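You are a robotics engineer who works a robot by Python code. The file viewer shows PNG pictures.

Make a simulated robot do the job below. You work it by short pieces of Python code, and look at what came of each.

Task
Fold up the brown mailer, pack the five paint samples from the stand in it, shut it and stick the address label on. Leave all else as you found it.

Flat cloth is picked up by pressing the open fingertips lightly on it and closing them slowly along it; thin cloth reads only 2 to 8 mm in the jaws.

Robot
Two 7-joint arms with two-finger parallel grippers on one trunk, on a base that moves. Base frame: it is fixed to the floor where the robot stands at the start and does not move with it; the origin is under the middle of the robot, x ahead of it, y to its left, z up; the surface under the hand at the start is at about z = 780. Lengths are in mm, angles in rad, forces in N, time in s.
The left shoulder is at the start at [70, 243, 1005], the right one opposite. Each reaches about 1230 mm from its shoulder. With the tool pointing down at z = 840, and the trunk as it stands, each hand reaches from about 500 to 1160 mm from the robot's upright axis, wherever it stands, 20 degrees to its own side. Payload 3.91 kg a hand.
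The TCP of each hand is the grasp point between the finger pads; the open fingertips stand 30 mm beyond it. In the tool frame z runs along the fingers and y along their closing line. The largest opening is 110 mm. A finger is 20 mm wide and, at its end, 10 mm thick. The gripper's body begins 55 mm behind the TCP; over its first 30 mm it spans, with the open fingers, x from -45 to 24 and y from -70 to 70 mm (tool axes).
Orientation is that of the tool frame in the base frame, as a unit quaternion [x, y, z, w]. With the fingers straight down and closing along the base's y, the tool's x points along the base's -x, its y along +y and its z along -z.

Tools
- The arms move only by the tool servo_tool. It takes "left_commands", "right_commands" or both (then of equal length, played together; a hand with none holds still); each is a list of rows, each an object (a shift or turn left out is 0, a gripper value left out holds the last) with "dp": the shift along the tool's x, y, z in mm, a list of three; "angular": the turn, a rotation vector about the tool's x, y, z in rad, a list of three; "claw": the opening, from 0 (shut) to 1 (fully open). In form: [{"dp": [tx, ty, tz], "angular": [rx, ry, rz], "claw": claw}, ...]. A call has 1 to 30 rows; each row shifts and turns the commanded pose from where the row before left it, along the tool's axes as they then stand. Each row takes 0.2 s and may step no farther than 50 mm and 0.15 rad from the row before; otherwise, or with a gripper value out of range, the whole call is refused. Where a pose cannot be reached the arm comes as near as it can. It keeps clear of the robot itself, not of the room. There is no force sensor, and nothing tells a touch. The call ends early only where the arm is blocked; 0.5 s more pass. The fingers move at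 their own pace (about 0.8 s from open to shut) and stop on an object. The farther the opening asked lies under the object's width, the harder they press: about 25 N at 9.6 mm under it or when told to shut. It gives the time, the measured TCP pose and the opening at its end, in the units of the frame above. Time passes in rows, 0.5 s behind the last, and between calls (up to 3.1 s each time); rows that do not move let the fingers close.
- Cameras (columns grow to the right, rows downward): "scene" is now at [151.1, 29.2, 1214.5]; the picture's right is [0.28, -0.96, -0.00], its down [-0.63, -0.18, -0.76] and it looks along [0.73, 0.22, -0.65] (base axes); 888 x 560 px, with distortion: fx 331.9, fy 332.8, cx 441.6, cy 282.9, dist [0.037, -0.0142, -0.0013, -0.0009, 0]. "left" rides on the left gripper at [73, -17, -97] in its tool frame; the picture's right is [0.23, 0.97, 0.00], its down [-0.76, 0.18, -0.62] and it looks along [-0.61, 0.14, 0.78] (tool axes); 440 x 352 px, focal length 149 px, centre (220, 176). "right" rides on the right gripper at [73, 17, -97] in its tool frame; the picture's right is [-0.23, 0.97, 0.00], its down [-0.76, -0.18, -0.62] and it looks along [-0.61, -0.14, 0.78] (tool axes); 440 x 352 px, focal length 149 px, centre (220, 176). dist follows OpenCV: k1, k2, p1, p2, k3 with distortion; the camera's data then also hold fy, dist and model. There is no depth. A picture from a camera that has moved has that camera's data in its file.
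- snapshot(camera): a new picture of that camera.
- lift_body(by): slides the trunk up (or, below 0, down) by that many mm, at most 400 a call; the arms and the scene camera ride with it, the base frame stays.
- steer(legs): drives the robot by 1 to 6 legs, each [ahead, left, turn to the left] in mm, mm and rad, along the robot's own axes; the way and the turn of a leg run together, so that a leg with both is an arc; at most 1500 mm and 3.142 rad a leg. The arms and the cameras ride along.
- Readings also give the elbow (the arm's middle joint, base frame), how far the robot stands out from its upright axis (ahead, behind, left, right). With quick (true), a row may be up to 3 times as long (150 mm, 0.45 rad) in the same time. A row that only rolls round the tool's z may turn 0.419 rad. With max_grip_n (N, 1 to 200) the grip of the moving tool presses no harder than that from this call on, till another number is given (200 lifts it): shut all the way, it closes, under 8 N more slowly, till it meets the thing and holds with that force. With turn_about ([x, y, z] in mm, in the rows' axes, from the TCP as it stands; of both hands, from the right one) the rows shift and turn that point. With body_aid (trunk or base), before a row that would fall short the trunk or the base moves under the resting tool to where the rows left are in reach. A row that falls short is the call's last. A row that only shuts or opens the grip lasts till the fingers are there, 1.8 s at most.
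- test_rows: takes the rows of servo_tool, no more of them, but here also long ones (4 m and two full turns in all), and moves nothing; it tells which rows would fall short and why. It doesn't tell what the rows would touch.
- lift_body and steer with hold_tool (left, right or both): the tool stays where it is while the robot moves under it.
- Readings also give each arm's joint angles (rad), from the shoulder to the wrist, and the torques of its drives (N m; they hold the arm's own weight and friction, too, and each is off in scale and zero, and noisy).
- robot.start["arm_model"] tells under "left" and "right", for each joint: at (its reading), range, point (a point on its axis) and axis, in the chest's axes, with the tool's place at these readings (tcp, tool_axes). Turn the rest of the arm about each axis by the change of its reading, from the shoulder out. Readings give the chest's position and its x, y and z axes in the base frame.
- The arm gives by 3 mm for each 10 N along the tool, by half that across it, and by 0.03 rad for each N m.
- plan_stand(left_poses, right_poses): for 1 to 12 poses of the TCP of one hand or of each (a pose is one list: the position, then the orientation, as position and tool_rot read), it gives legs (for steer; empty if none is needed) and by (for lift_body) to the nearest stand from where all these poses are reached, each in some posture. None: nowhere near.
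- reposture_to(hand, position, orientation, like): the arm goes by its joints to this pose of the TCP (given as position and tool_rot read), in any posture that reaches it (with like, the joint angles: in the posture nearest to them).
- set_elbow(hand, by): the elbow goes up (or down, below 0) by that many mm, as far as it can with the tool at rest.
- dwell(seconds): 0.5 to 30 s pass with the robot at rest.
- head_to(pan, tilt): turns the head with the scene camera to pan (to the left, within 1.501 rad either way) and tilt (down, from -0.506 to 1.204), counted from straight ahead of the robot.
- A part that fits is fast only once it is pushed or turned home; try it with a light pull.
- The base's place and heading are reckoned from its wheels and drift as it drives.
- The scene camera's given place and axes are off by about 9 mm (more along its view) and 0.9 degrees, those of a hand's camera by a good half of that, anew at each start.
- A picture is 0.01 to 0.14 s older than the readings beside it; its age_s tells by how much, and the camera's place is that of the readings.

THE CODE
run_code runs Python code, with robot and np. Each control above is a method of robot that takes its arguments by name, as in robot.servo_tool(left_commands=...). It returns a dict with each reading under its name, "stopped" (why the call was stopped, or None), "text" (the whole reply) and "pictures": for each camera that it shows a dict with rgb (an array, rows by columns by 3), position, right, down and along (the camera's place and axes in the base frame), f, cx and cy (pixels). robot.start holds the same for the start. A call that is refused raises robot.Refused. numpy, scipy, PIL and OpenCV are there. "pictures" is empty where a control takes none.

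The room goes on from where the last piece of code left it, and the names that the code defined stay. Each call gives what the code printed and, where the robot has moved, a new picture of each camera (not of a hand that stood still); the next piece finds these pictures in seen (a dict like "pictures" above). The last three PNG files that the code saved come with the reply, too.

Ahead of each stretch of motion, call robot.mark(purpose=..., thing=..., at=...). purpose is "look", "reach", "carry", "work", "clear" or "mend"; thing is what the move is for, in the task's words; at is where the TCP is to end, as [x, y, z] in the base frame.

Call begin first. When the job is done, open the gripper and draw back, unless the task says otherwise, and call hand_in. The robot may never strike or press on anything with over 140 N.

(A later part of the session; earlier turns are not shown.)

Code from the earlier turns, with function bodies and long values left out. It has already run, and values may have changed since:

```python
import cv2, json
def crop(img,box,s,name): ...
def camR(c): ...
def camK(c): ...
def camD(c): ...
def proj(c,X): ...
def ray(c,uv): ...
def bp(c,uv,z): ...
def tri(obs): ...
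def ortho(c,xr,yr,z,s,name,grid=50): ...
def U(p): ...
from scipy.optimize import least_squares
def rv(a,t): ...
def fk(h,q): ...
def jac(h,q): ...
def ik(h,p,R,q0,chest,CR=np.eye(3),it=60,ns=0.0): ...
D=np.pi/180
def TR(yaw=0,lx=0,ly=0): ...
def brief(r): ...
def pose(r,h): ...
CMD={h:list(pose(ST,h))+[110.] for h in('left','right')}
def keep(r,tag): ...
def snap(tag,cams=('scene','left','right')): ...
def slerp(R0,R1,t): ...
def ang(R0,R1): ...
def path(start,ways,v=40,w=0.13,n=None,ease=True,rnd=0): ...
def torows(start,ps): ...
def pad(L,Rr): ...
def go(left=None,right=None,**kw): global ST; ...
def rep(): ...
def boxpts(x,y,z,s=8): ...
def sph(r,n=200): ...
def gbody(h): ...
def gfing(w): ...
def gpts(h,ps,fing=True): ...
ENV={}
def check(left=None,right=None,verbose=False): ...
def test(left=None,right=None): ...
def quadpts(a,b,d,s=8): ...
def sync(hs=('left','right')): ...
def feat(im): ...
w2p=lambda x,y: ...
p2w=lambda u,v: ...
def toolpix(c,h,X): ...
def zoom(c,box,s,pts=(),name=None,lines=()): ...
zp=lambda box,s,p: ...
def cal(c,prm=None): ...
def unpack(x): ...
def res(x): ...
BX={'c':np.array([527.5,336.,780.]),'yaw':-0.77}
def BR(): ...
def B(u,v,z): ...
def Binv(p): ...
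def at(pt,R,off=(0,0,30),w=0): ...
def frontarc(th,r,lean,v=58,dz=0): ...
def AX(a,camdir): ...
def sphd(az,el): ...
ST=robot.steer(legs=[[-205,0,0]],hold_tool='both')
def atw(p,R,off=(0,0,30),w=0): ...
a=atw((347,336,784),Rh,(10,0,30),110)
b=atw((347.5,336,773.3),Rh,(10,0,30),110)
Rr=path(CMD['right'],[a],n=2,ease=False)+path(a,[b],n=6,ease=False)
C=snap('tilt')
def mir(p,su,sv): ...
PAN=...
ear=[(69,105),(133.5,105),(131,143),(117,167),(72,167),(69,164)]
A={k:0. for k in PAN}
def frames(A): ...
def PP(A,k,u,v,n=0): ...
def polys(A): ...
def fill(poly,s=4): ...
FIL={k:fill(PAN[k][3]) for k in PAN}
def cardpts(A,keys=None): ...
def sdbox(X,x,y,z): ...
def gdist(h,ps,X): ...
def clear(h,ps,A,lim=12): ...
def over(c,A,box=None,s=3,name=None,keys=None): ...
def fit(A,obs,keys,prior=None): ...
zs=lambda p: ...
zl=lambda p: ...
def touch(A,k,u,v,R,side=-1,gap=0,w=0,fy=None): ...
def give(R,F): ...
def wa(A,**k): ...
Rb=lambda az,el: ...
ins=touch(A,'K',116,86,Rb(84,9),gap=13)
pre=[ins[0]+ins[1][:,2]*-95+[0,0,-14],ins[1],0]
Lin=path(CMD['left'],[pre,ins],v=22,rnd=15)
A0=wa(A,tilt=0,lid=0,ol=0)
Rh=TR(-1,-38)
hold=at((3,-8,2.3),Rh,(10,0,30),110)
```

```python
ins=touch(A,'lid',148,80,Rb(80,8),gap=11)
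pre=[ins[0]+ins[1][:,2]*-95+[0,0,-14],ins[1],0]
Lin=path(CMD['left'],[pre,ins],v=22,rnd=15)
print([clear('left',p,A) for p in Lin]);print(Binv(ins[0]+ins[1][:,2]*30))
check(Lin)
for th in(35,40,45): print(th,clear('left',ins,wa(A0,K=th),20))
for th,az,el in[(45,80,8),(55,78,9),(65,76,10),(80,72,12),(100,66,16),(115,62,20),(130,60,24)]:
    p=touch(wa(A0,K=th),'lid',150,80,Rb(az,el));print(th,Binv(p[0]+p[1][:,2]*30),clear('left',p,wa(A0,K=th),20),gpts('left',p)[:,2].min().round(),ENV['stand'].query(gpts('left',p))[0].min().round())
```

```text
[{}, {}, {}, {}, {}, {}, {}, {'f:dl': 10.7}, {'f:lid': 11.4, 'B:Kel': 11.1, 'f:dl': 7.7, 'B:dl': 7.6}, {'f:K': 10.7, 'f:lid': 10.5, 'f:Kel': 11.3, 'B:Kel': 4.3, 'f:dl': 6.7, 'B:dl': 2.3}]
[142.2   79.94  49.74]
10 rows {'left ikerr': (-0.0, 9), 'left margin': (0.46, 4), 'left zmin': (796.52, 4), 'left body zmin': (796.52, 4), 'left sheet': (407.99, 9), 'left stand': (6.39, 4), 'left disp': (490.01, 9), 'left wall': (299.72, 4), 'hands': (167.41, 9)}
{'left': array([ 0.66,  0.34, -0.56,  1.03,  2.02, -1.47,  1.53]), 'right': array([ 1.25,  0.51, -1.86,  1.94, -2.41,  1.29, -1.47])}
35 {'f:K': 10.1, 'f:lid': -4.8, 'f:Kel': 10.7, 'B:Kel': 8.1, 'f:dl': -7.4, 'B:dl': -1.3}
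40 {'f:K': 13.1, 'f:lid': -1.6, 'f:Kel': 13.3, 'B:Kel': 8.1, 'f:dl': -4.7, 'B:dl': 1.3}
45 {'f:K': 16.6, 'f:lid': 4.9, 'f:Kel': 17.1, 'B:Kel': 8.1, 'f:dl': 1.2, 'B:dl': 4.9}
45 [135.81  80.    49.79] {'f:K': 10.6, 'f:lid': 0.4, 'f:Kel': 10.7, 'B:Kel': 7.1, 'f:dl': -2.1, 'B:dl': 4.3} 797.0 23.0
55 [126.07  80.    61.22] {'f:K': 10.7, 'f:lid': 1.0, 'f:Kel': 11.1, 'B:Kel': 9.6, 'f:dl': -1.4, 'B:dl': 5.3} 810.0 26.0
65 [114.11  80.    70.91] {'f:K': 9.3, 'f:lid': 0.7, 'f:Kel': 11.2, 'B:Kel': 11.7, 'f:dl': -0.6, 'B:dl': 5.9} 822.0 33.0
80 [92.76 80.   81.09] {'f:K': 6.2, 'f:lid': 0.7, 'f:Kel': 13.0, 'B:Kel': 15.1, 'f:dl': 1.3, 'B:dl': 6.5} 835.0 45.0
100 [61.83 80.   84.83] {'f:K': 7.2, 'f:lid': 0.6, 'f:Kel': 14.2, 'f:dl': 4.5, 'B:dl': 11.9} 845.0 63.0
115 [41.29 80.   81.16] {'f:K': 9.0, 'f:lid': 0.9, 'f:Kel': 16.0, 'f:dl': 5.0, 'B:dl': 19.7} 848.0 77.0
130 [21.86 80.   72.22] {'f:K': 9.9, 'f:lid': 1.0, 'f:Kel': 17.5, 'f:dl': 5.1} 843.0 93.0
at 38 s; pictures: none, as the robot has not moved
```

```python
ins=touch(A,'lid',147,84,Rb(85,8),gap=9)
pre=[ins[0]+ins[1][:,2]*-85+[0,0,-12],Rb(88,12),0]
Lin=path(CMD['left'],[pre,ins],v=22,rnd=15)
print([clear('left',p,A) for p in Lin]);check(Lin)
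robot.mark(purpose='reach',thing='brown mailer: finger under the back wall',at=list(ins[0]))
go(Lin)
C=snap('under');over(C['left'],A,(0,0,440,230),3,'z2.png');
```

```text
[{}, {}, {}, {}, {}, {}, {'f:Kel': 9.9, 'f:dl': 8.9}, {'f:K': 11.9, 'f:lid': 9.4, 'f:Kel': 8.0, 'B:Kel': 10.9, 'f:dl': 5.9}, {'f:K': 8.3, 'f:lid': 8.3, 'f:Kel': 7.2, 'B:Kel': 4.2, 'f:dl': 4.7, 'B:dl': 6.2}]
9 rows {'left ikerr': (-0.0, 8), 'left margin': (0.63, 8), 'left zmin': (798.77, 8), 'left body zmin': (798.77, 8), 'left sheet': (412.64, 8), 'left stand': (32.14, 4), 'left disp': (495.02, 8), 'left wall': (326.98, 4), 'hands': (159.39, 8)}
{'left': array([ 0.62,  0.36, -0.54,  1.11,  2.01, -1.38,  1.57]), 'right': array([ 1.25,  0.51, -1.86,  1.94, -2.41,  1.29, -1.47])}
left p [555.6 448.7 836.2] err [ 0.79 -1.98  0.52] rot err [ 0.2 -0.   0.2] w 0.0 q [ 0.67  0.45 -0.72  1.15  2.17 -1.27  1.53]
right p [345.3 334.2 807.5] err [-0.23 -1.63  2.64] rot err [ 0.1 -0.3 -0.2] w 109.8 q [ 1.21  0.53 -1.81  1.97 -2.44  1.33 -1.49]
at 41 s; pictures: scene, left, z2.png
```

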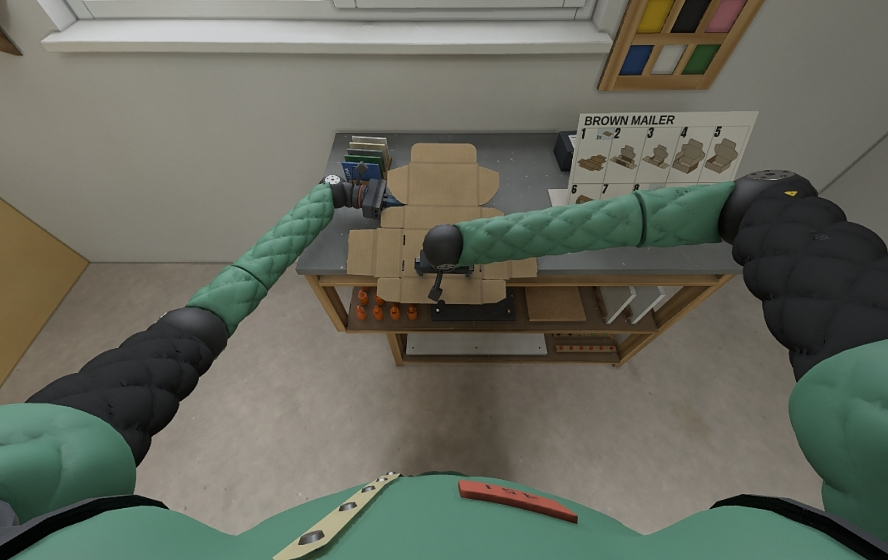

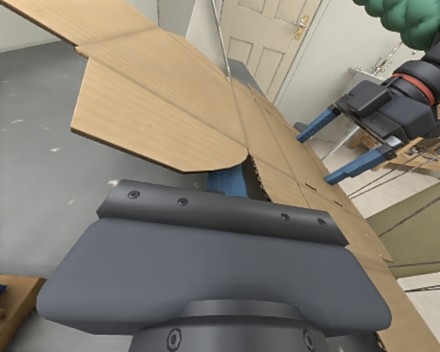

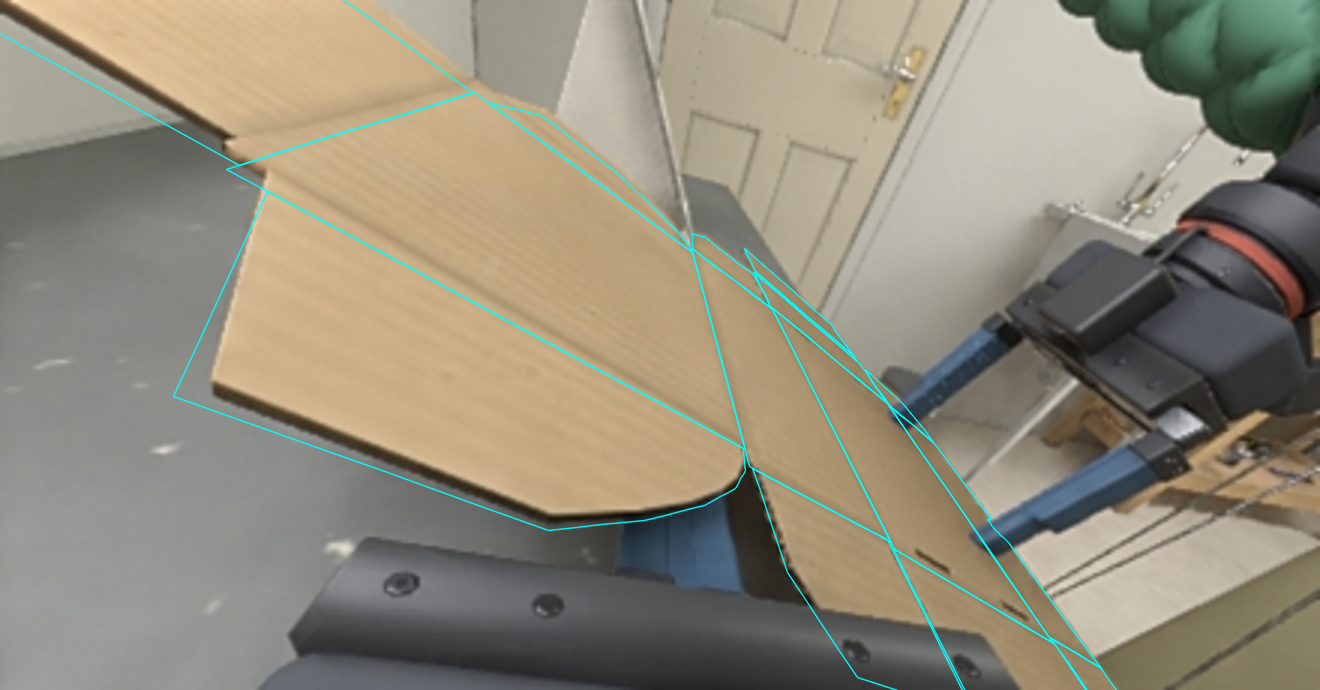

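```python
def onbase(t,u,gap,lean): return atw(PP(wa(A,tilt=t),'base',u,-8,1.2+gap),TR(-1,lean),(10,0,30),110)
L=[[CMD['left'][0]+[0,0,z_],CMD['left'][1],0] for z_ in(2,4.5)]
Rr=[CMD['right']]+path(CMD['right'],[onbase(22.5,-60,9,-22),onbase(22.5,3,9,-28)],v=16,ease=False,rnd=4)
Rr+=[onbase(22,3,3,-29)]+[onbase(t,3,0,l) for t,l in[(20,-30),(17,-31.5),(13.5,-33),(10,-34.5),(6.5,-36),(3,-37),(0,-38)]]
h0=Rr[-1];HOLD=[h0[0]+give(h0[1],(0,0,-22)),h0[1],110];Rr+=[[(h0[0]+HOLD[0])/2,h0[1],110],HOLD]
check(L,Rr)
robot.mark(purpose='work',thing='brown mailer: press the base flat, back wall rises',at=list(HOLD[0]))
go(L,Rr)
C=snap('flat');A=wa(A0,K=48)
over(C['scene'],A,(300,110,580,320),5,'z.png');over(C['left'],A,(0,0,440,230),3,'z2.png');
```

```text
16 rows {'left ikerr': (-0.0, 15), 'left margin': (0.6, 15), 'left zmin': (800.77, 0), 'left body zmin': (800.77, 0), 'left sheet': (412.43, 1), 'left stand': (33.31, 15), 'left disp': (495.02, 0), 'left wall': (328.23, 1), 'right ikerr': (-0.0, 15), 'right margin': (0.18, 15), 'right zmin': (772.88, 0), 'right body zmin': (813.57, 15), 'right sheet': (260.57, 15), 'right stand': (261.67, 15), 'right disp': (435.38, 15), 'right wall': (518.26, 5), 'hands': (118.27, 9)}
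{'left': array([ 0.6 ,  0.34, -0.49,  1.13,  1.97, -1.4 ,  1.59]), 'right': array([ 1.32,  0.47, -1.98,  1.89, -2.69,  1.24, -1.31])}
left p [555.2 448.5 838.7] err [ 0.39 -2.18 -1.48] rot err [ 0.1 -0.1  0.3] w 0.0 q [ 0.67  0.45 -0.72  1.16  2.17 -1.27  1.54]
right p [402.2 328.6 812.8] err [-2.27 -2.19  5.85] rot err [-0.5 -0.3 -0.2] w 109.9 q [ 1.21  0.52 -1.83  1.92 -2.74  1.32 -1.42]
at 44 s; pictures: scene, right, left, z.png, z2.png
```

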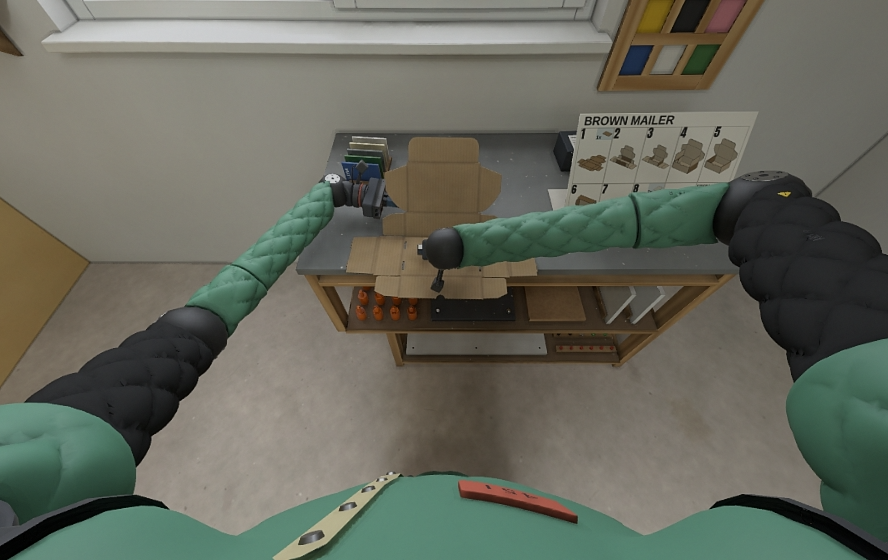

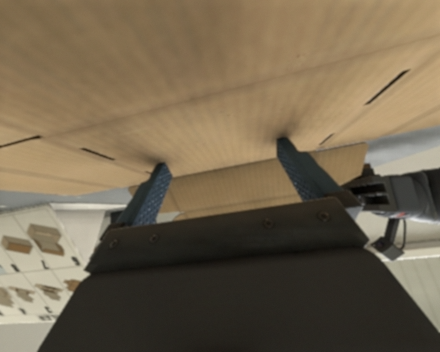

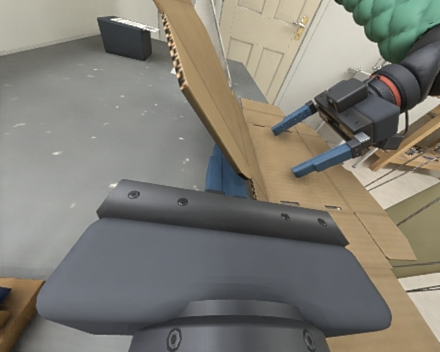

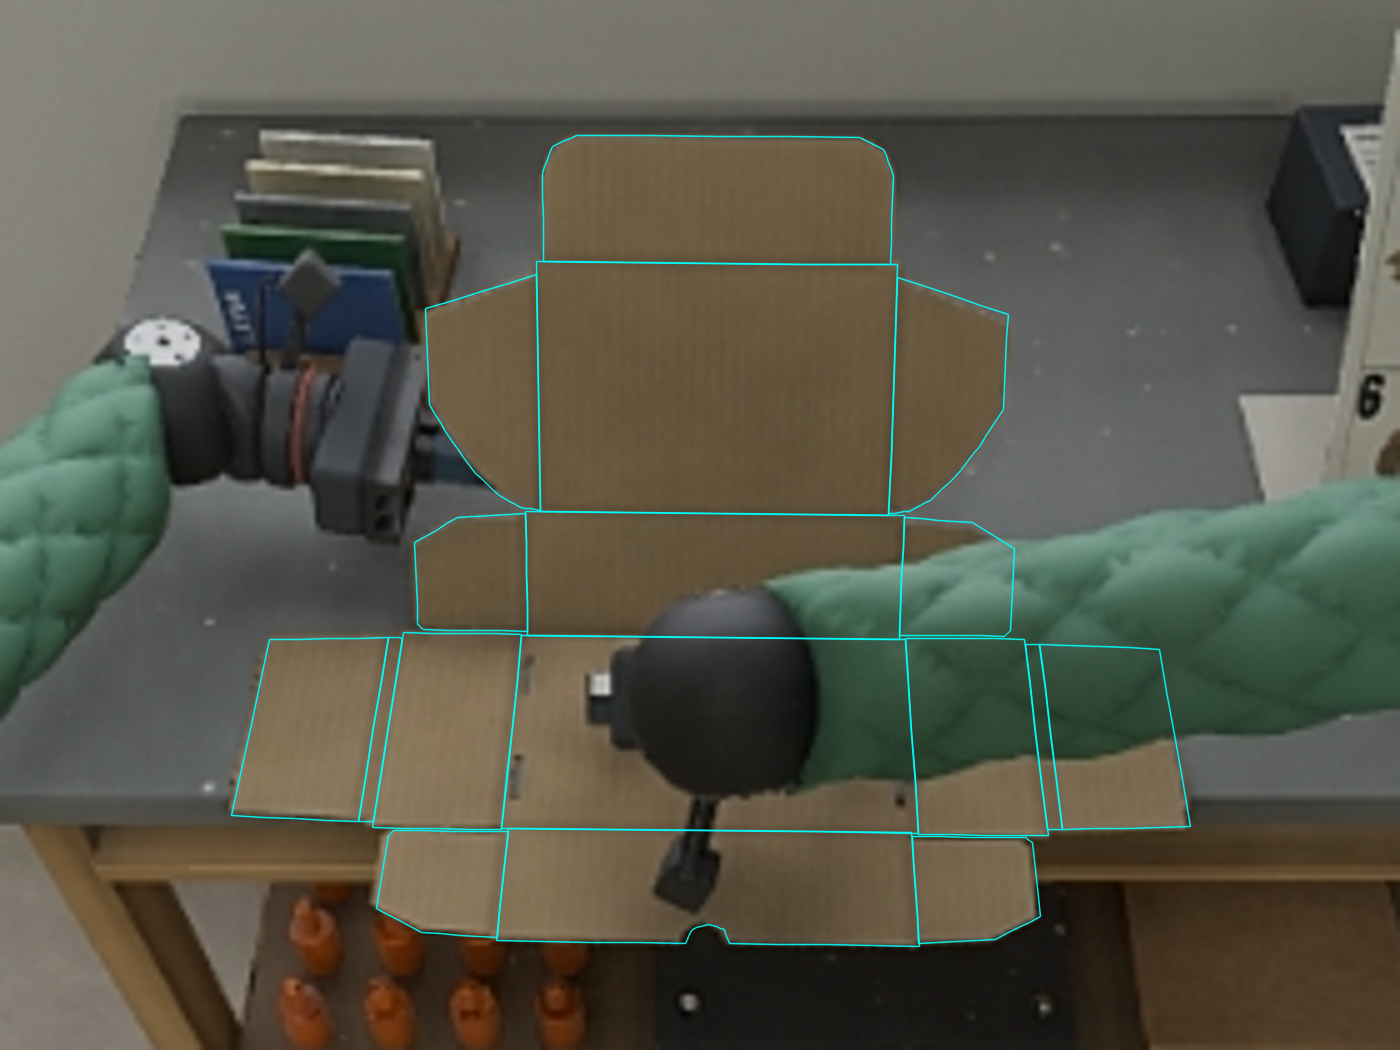

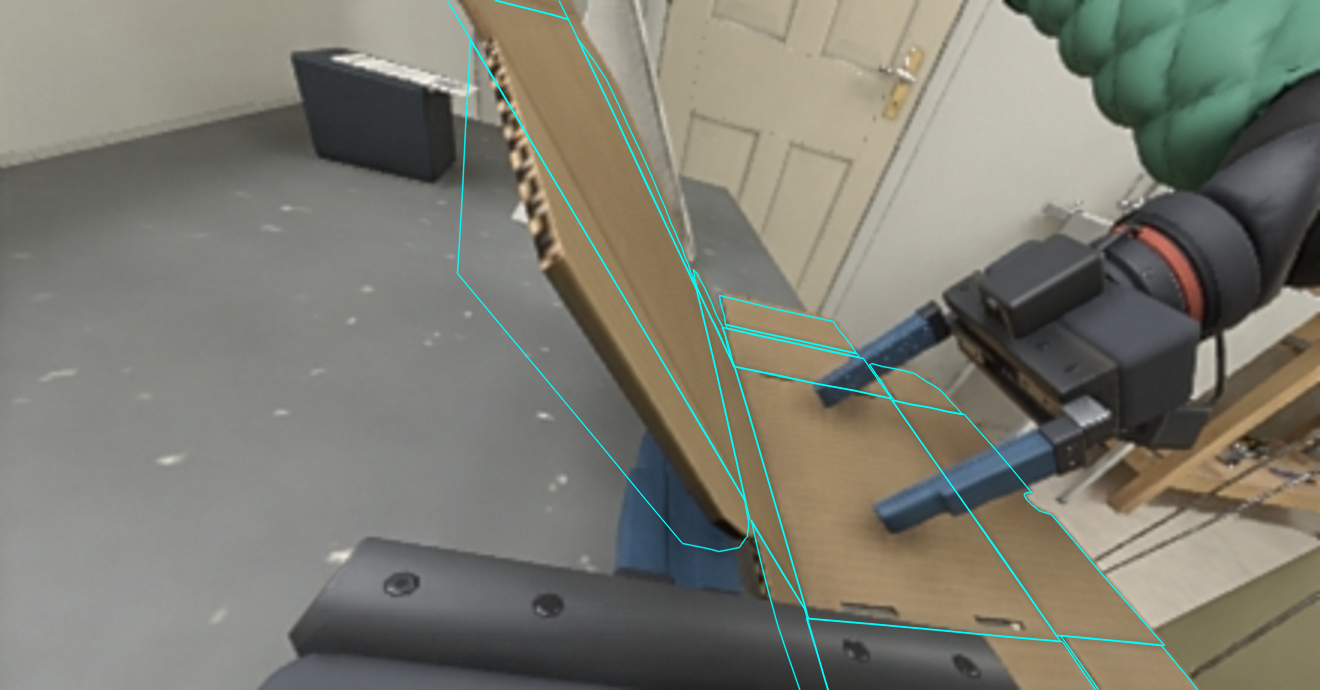

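```python
def kp(th,az,el,u=150): return touch(wa(A0,K=th),'lid',u,80,Rb(az,el))
ways=[kp(56,80,8,154),kp(66,76,10,152),kp(78,72,12),kp(90,69,14),kp(102,66,16),kp(112,63,19),kp(119,62,20)]
L=path(CMD['left'],ways,v=13);L+=[L[-1]]*2
L+=path(L[-1],[kp(105,64,18),kp(90,67,16),kp(78,70,14)],v=15)
check(L)
robot.mark(purpose='work',thing='brown mailer: fold the back wall up',at=list(L[-1][0]))
go(L)
C=snap('K119');A=wa(A0,K=90)
over(C['scene'],A,(300,110,580,320),5,'z.png');over(C['left'],A,(0,0,440,230),3,'z2.png');
```

```text
19 rows {'left ikerr': (-0.0, 18), 'left margin': (0.47, 8), 'left zmin': (805.83, 0), 'left body zmin': (805.83, 0), 'left sheet': (404.35, 18), 'left stand': (32.69, 2), 'left disp': (495.14, 0), 'left wall': (304.84, 18), 'hands': (37.66, 12)}
{'left': array([ 0.71,  0.44, -0.73,  1.18,  2.07, -1.52,  1.57]), 'right': array([ 1.3 ,  0.48, -1.95,  1.89, -2.69,  1.25, -1.33])}
left p [518.7 444.  869.8] err [ 1.28 -1.09  2.28] rot err [0.  0.1 0.3] w 0.0 q [ 0.74  0.48 -0.81  1.21  2.14 -1.46  1.56]
right p [402.3 328.8 812.8] err [-2.17 -1.99  5.85] rot err [-0.6 -0.4 -0.3] w 109.9 q [ 1.21  0.52 -1.83  1.92 -2.74  1.32 -1.42]
at 49 s; pictures: scene, left, z.png, z2.png
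```

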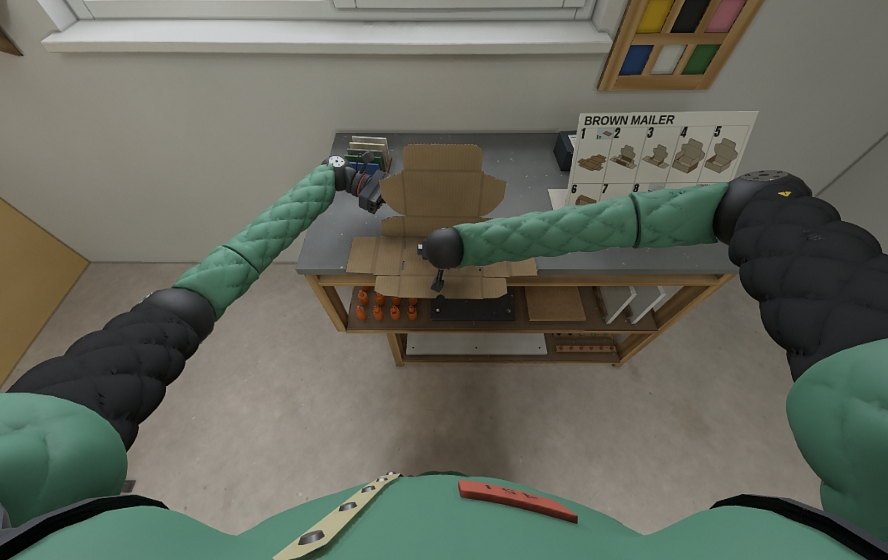

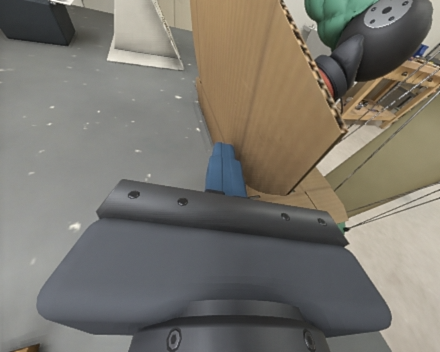

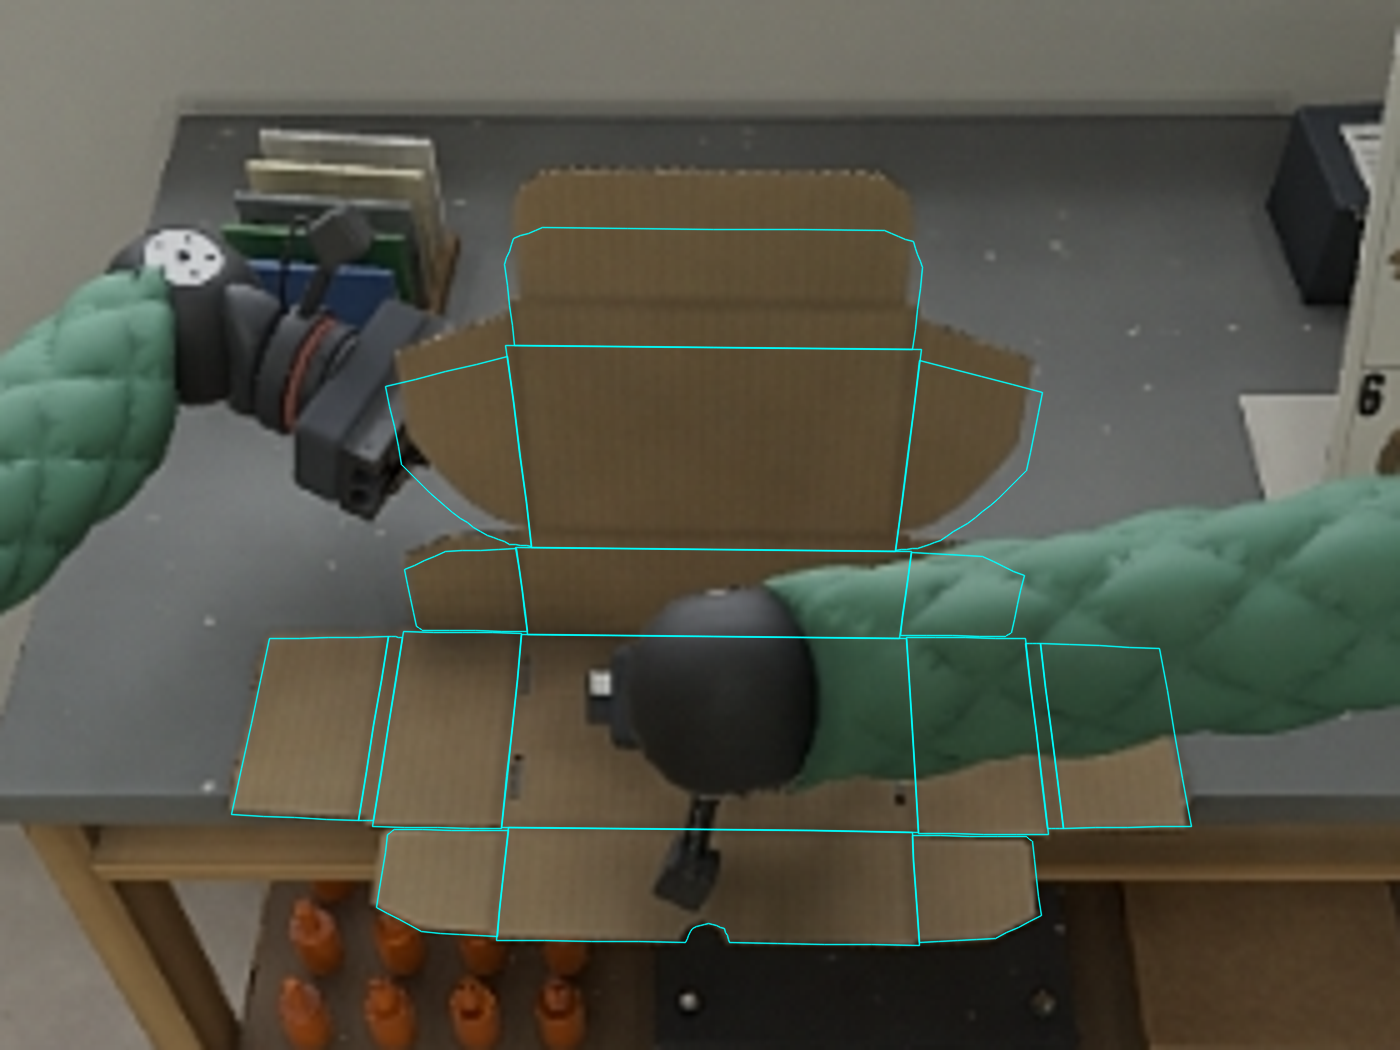

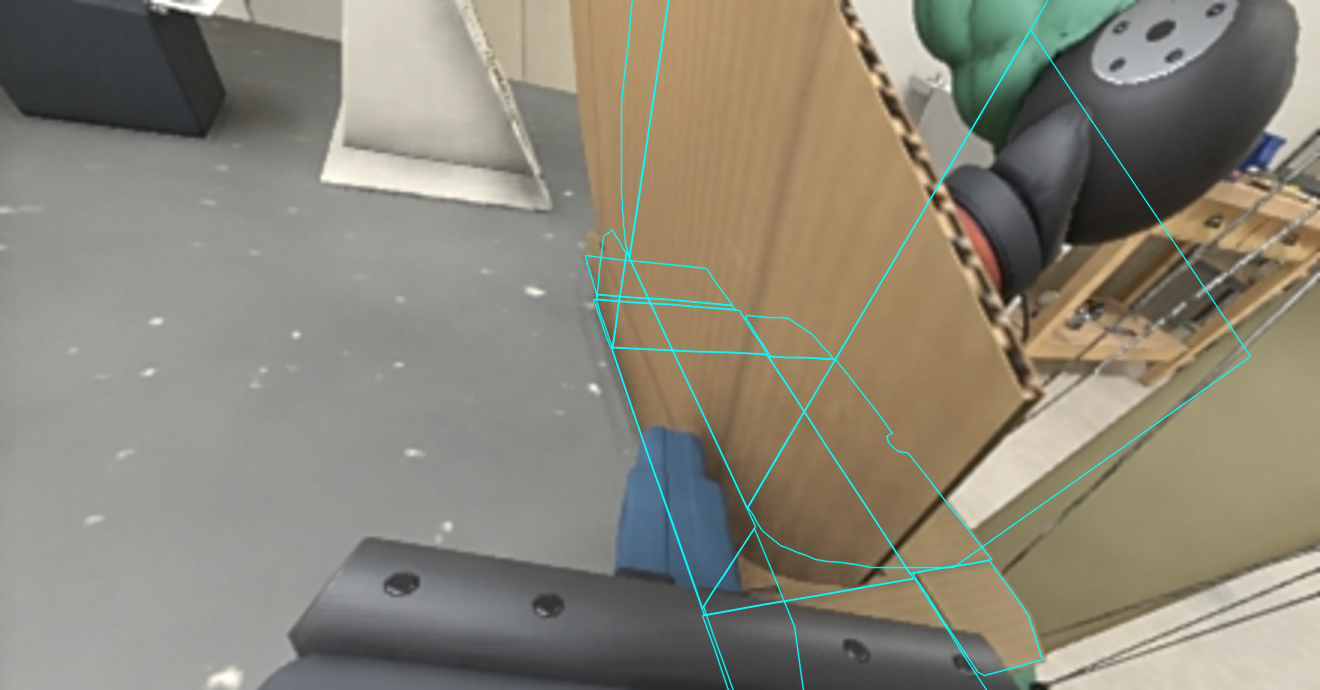

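```python
zs=lambda p:zp((300,110),5,p);zl=lambda p:zp((0,0),3,p)
for k in('dl','dr'):
    q=PAN[k][3];s=1 if k=='dl' else -1;q[6]=(238,156.5*s)
fit(A,[(C['scene'],'tuck',326.5,0,zs((715,172))),(C['scene'],'tuck',264.5,0,zs((715,303))),(C['scene'],'lid',134.7,0,zs((715,536))),(C['scene'],'dr',238,-156.5,zs((1033,358))),(C['scene'],'dl',238,156.5,zs((395,352))),(C['left'],'dl',191,156.5,zl((1035,395)))],['K','lid','dl'])
print(clear('left',[*pose(ST,'left'),0],A,20))
over(C['left'],A,(100,0,400,230),4,'z2.png');zoom(C['right'],(0,100,440,260),3.5,name='z.png');
```

```text
{'K': 97.5, 'lid': -34.0, 'dl': 62.4} res [ 0.  -1.2 -0.1  0.3 -0.4  5.2 -0.5  1.  10.5  6.4 -5.3  0.8]
{'f:lid': 15.8, 'f:dl': 18.4}
at 49 s; pictures: z2.png, z.png
```

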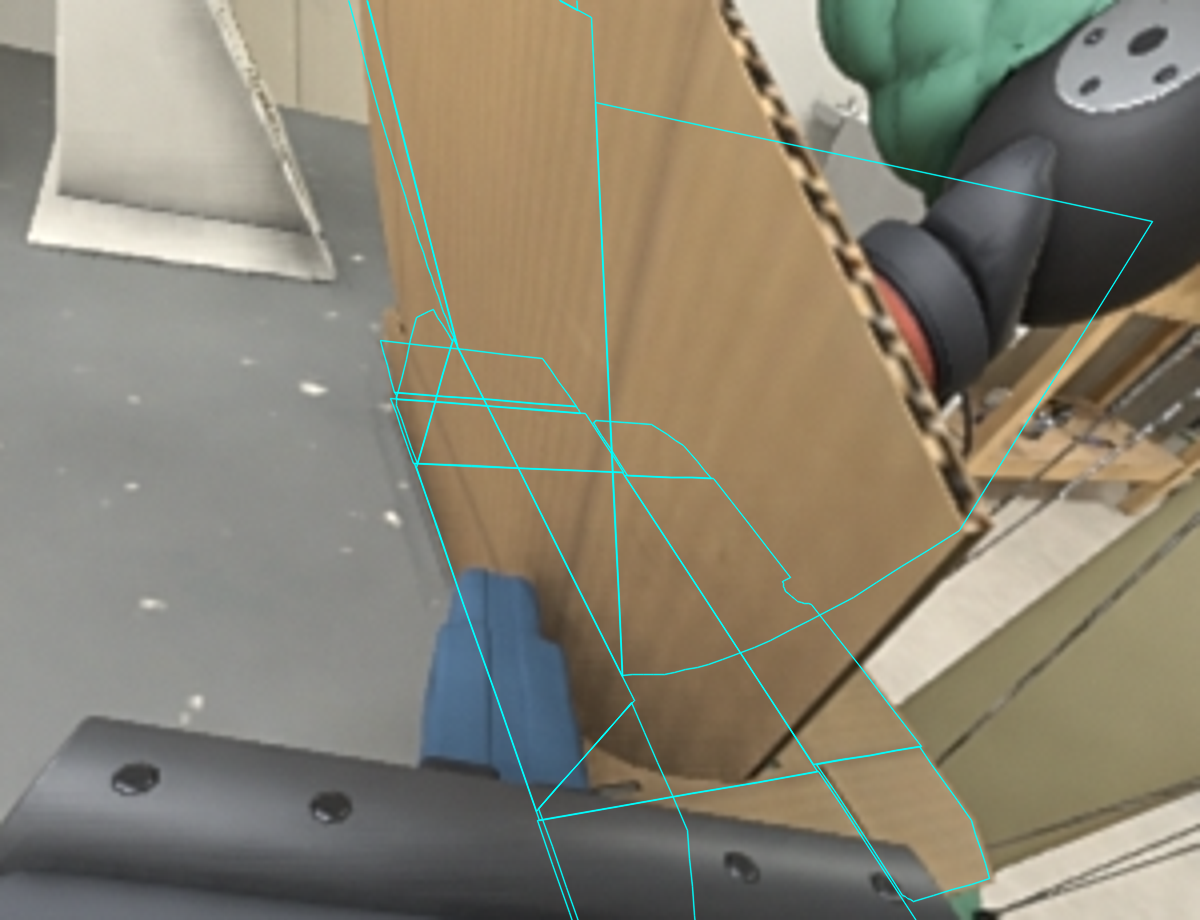

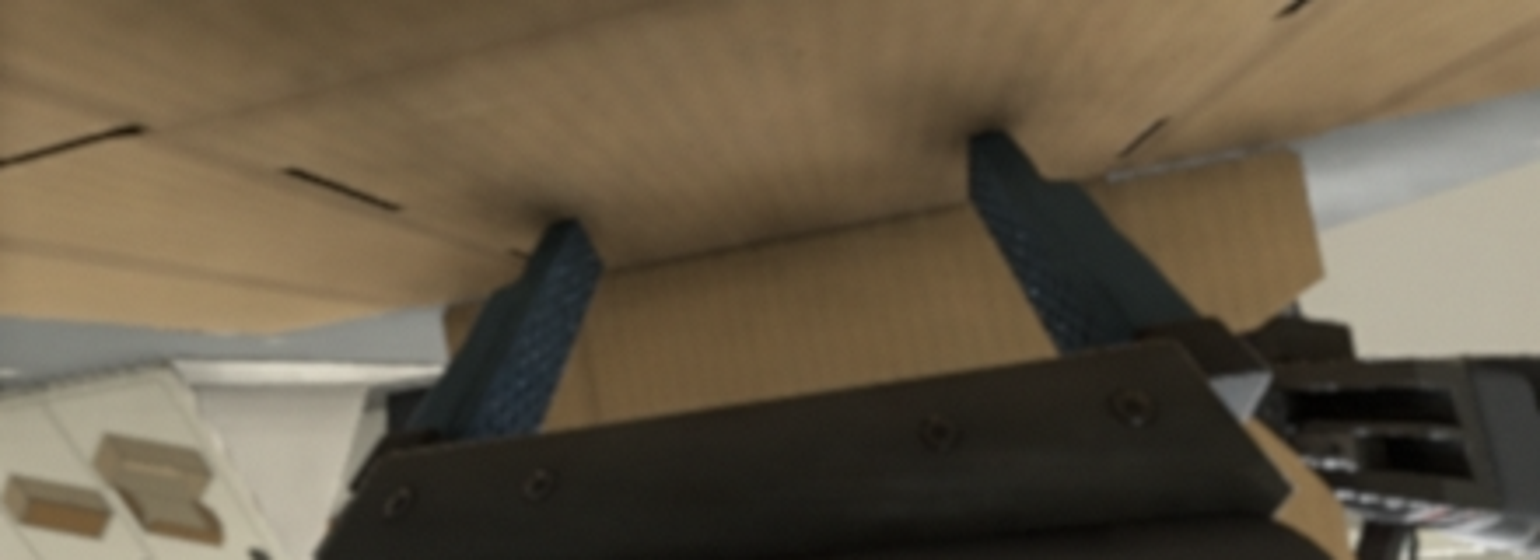

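```python
A=wa(A0,K=78)
fit(A,[(C['scene'],'tuck',326.5,0,zs((715,172))),(C['scene'],'tuck',264.5,0,zs((715,303))),(C['scene'],'lid',134.7,0,zs((715,536))),(C['scene'],'dr',238,-156.5,zs((1033,358))),(C['scene'],'dl',238,156.5,zs((395,352)))],['K','lid'])
print(clear('left',[*pose(ST,'left'),0],A,20))
over(C['left'],A,(100,0,400,230),4,'z2.png');
```

```text
{'K': 81.1, 'lid': -2.3} res [-0.1 -0.1 -0.2  0.1 -0.3 -0.   0.3 -0.1 -0.1 -0. ]
{'f:K': 12.3, 'f:lid': 5.3, 'f:Kel': 19.1, 'B:Kel': 19.4, 'f:dl': 6.9, 'B:dl': 6.1}
at 49 s; pictures: z2.png
```

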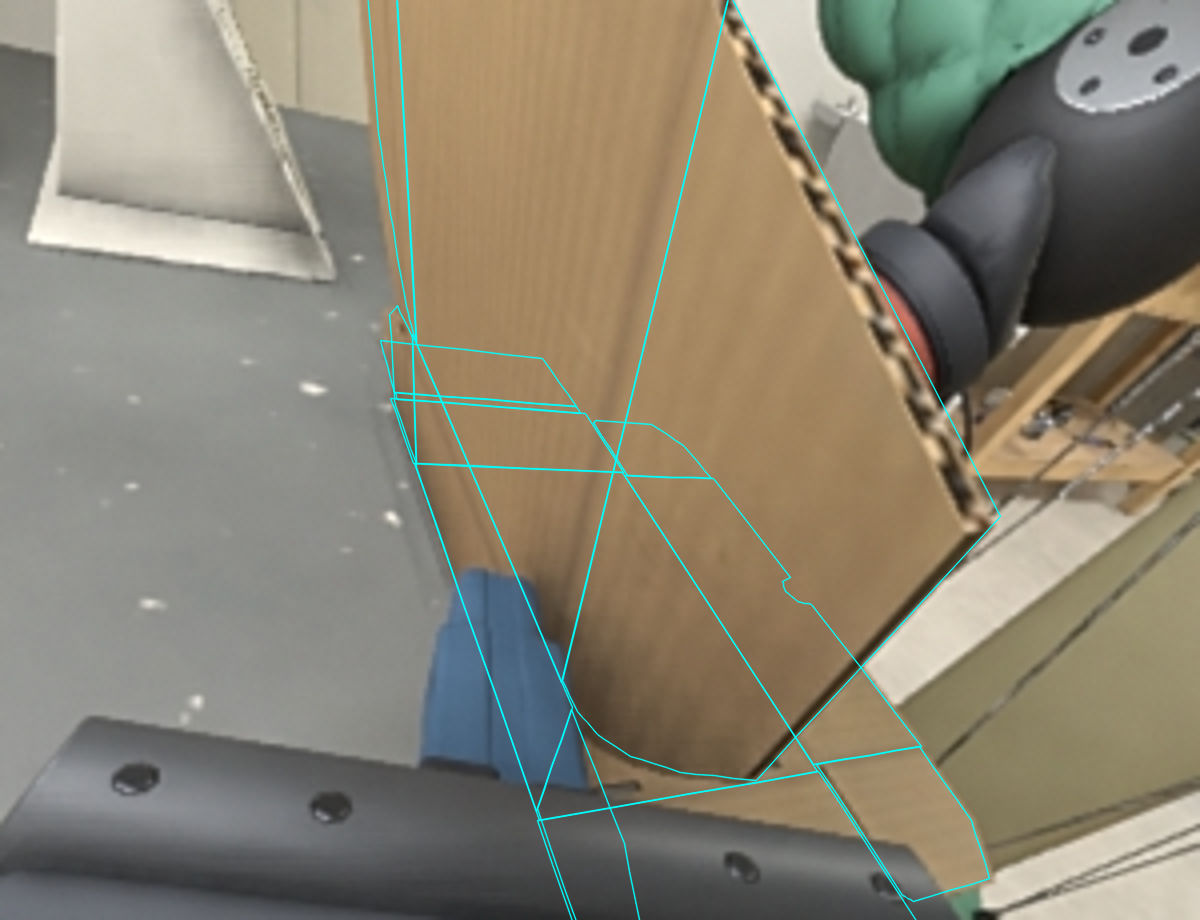

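```python
L=path(CMD['left'],[kp(70,74,12),kp(62,78,10)],n=3,ease=False)
robot.mark(purpose='clear',thing='brown mailer: let the back wall stand free',at=list(L[-1][0]))
go(L)
C=snap('Kfree')
over(C['scene'],A,(300,110,580,320),5,'z.png');
```

```text
left p [536.9 444.6 853.5] err [ 1.24 -1.75 -0.12] rot err [-0.1  0.1 -0.1] w 0.0 q [ 0.7   0.46 -0.76  1.18  2.17 -1.37  1.55]
right p [402.3 328.8 812.8] err [-2.17 -1.99  5.85] rot err [-0.6 -0.4 -0.3] w 109.9 q [ 1.21  0.52 -1.83  1.92 -2.74  1.32 -1.42]
at 50 s; pictures: scene, left, z.png
```

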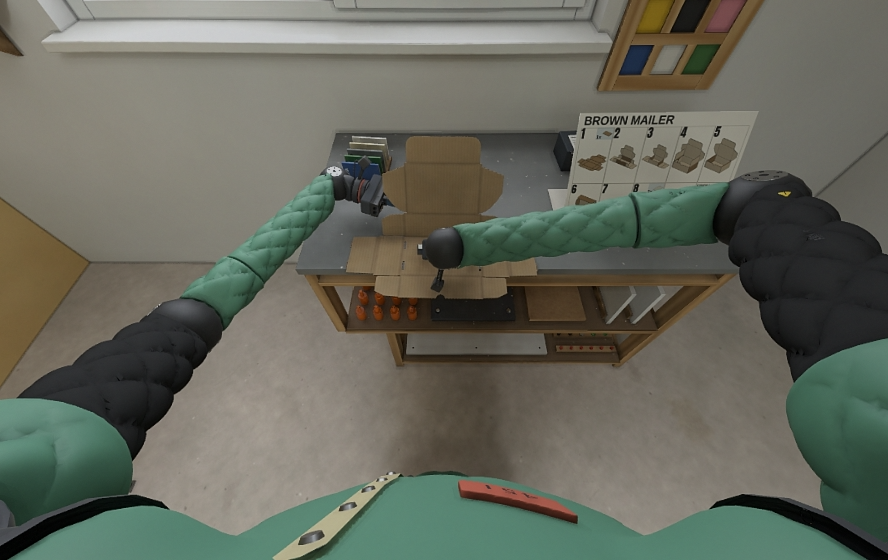

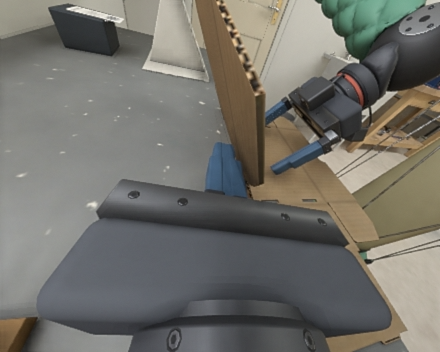

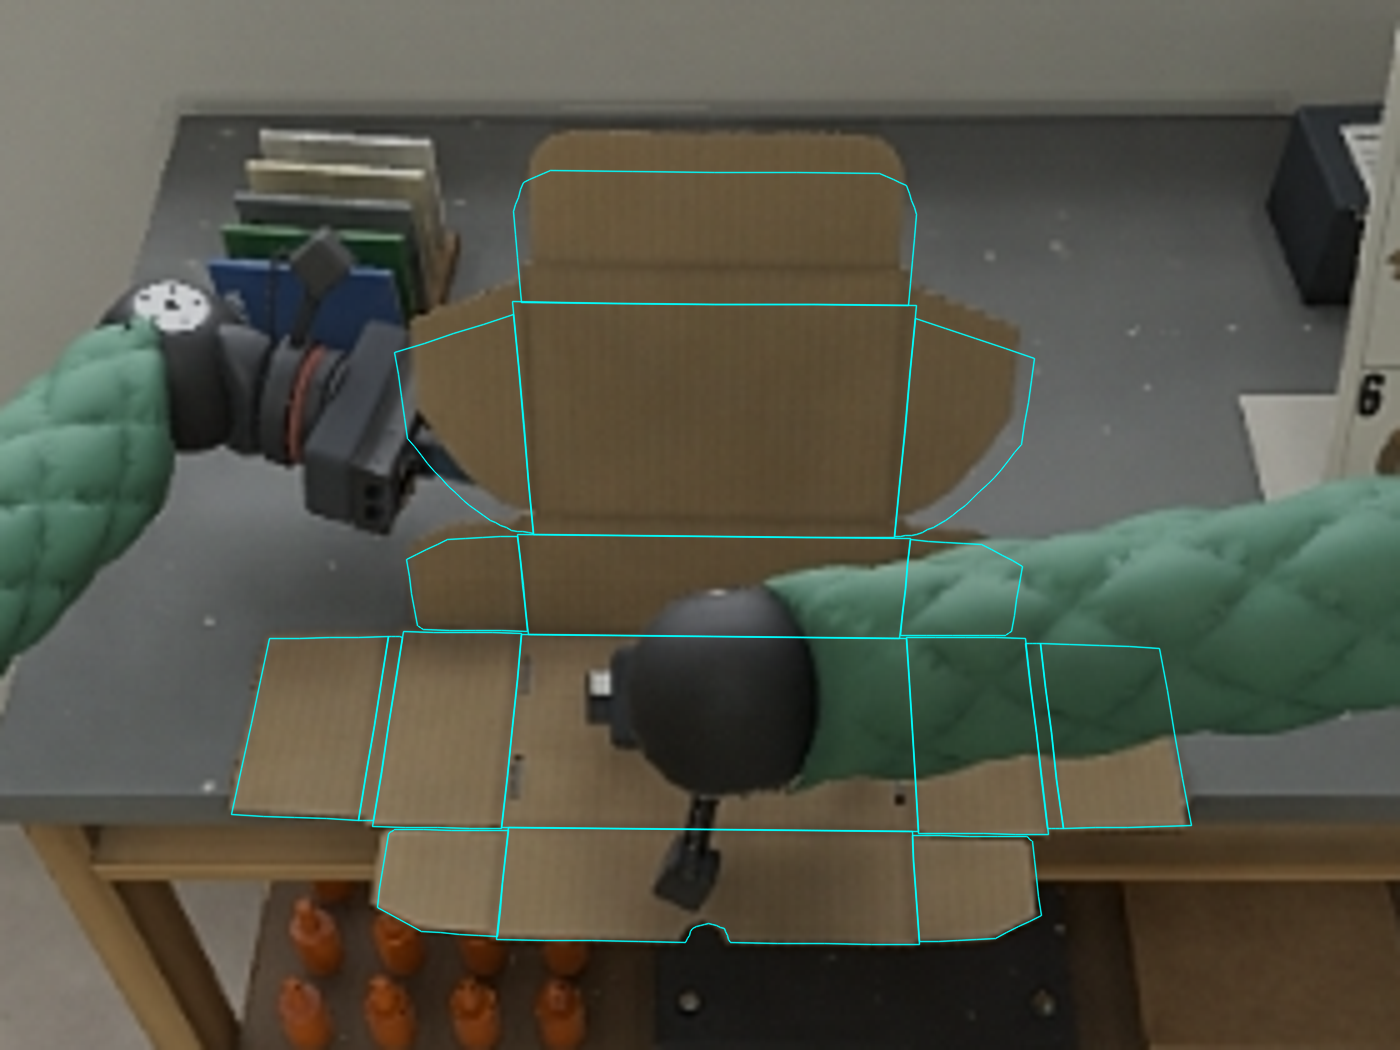

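```python
def tq(): return np.array(ST['left_joint torques'])
L=path(CMD['left'],[kp(52,82,9,156),kp(40,86,9,162)],n=4,ease=False)
check(L)
robot.mark(purpose='clear',thing='brown mailer: let the back wall stand free',at=list(L[-1][0]))
go(L)
C=snap('Kfree2');A=wa(A0,K=50)
over(C['scene'],A,(300,110,580,320),4,'z.png');over(C['left'],A,(0,0,440,230),3,'z2.png');
```

```text
4 rows {'left ikerr': (-0.0, 3), 'left margin': (0.64, 0), 'left zmin': (800.38, 3), 'left body zmin': (800.38, 3), 'left sheet': (406.37, 0), 'left stand': (27.73, 3), 'left disp': (488.36, 3), 'left wall': (323.66, 3), 'hands': (108.91, 0)}
{'left': array([ 0.65,  0.39, -0.63,  1.11,  2.07, -1.32,  1.56]), 'right': array([ 1.24,  0.5 , -1.89,  1.89, -2.71,  1.27, -1.39])}
left p [562.6 445.2 838. ] err [-0.02 -1.41  1.78] rot err [-0.   0.2 -0.2] w 0.0 q [ 0.68  0.44 -0.73  1.14  2.16 -1.26  1.54]
right p [402.3 328.8 812.8] err [-2.17 -1.99  5.85] rot err [-0.6 -0.4 -0.3] w 109.9 q [ 1.21  0.52 -1.83  1.92 -2.74  1.32 -1.42]
at 51 s; pictures: scene, left, z.png, z2.png
```

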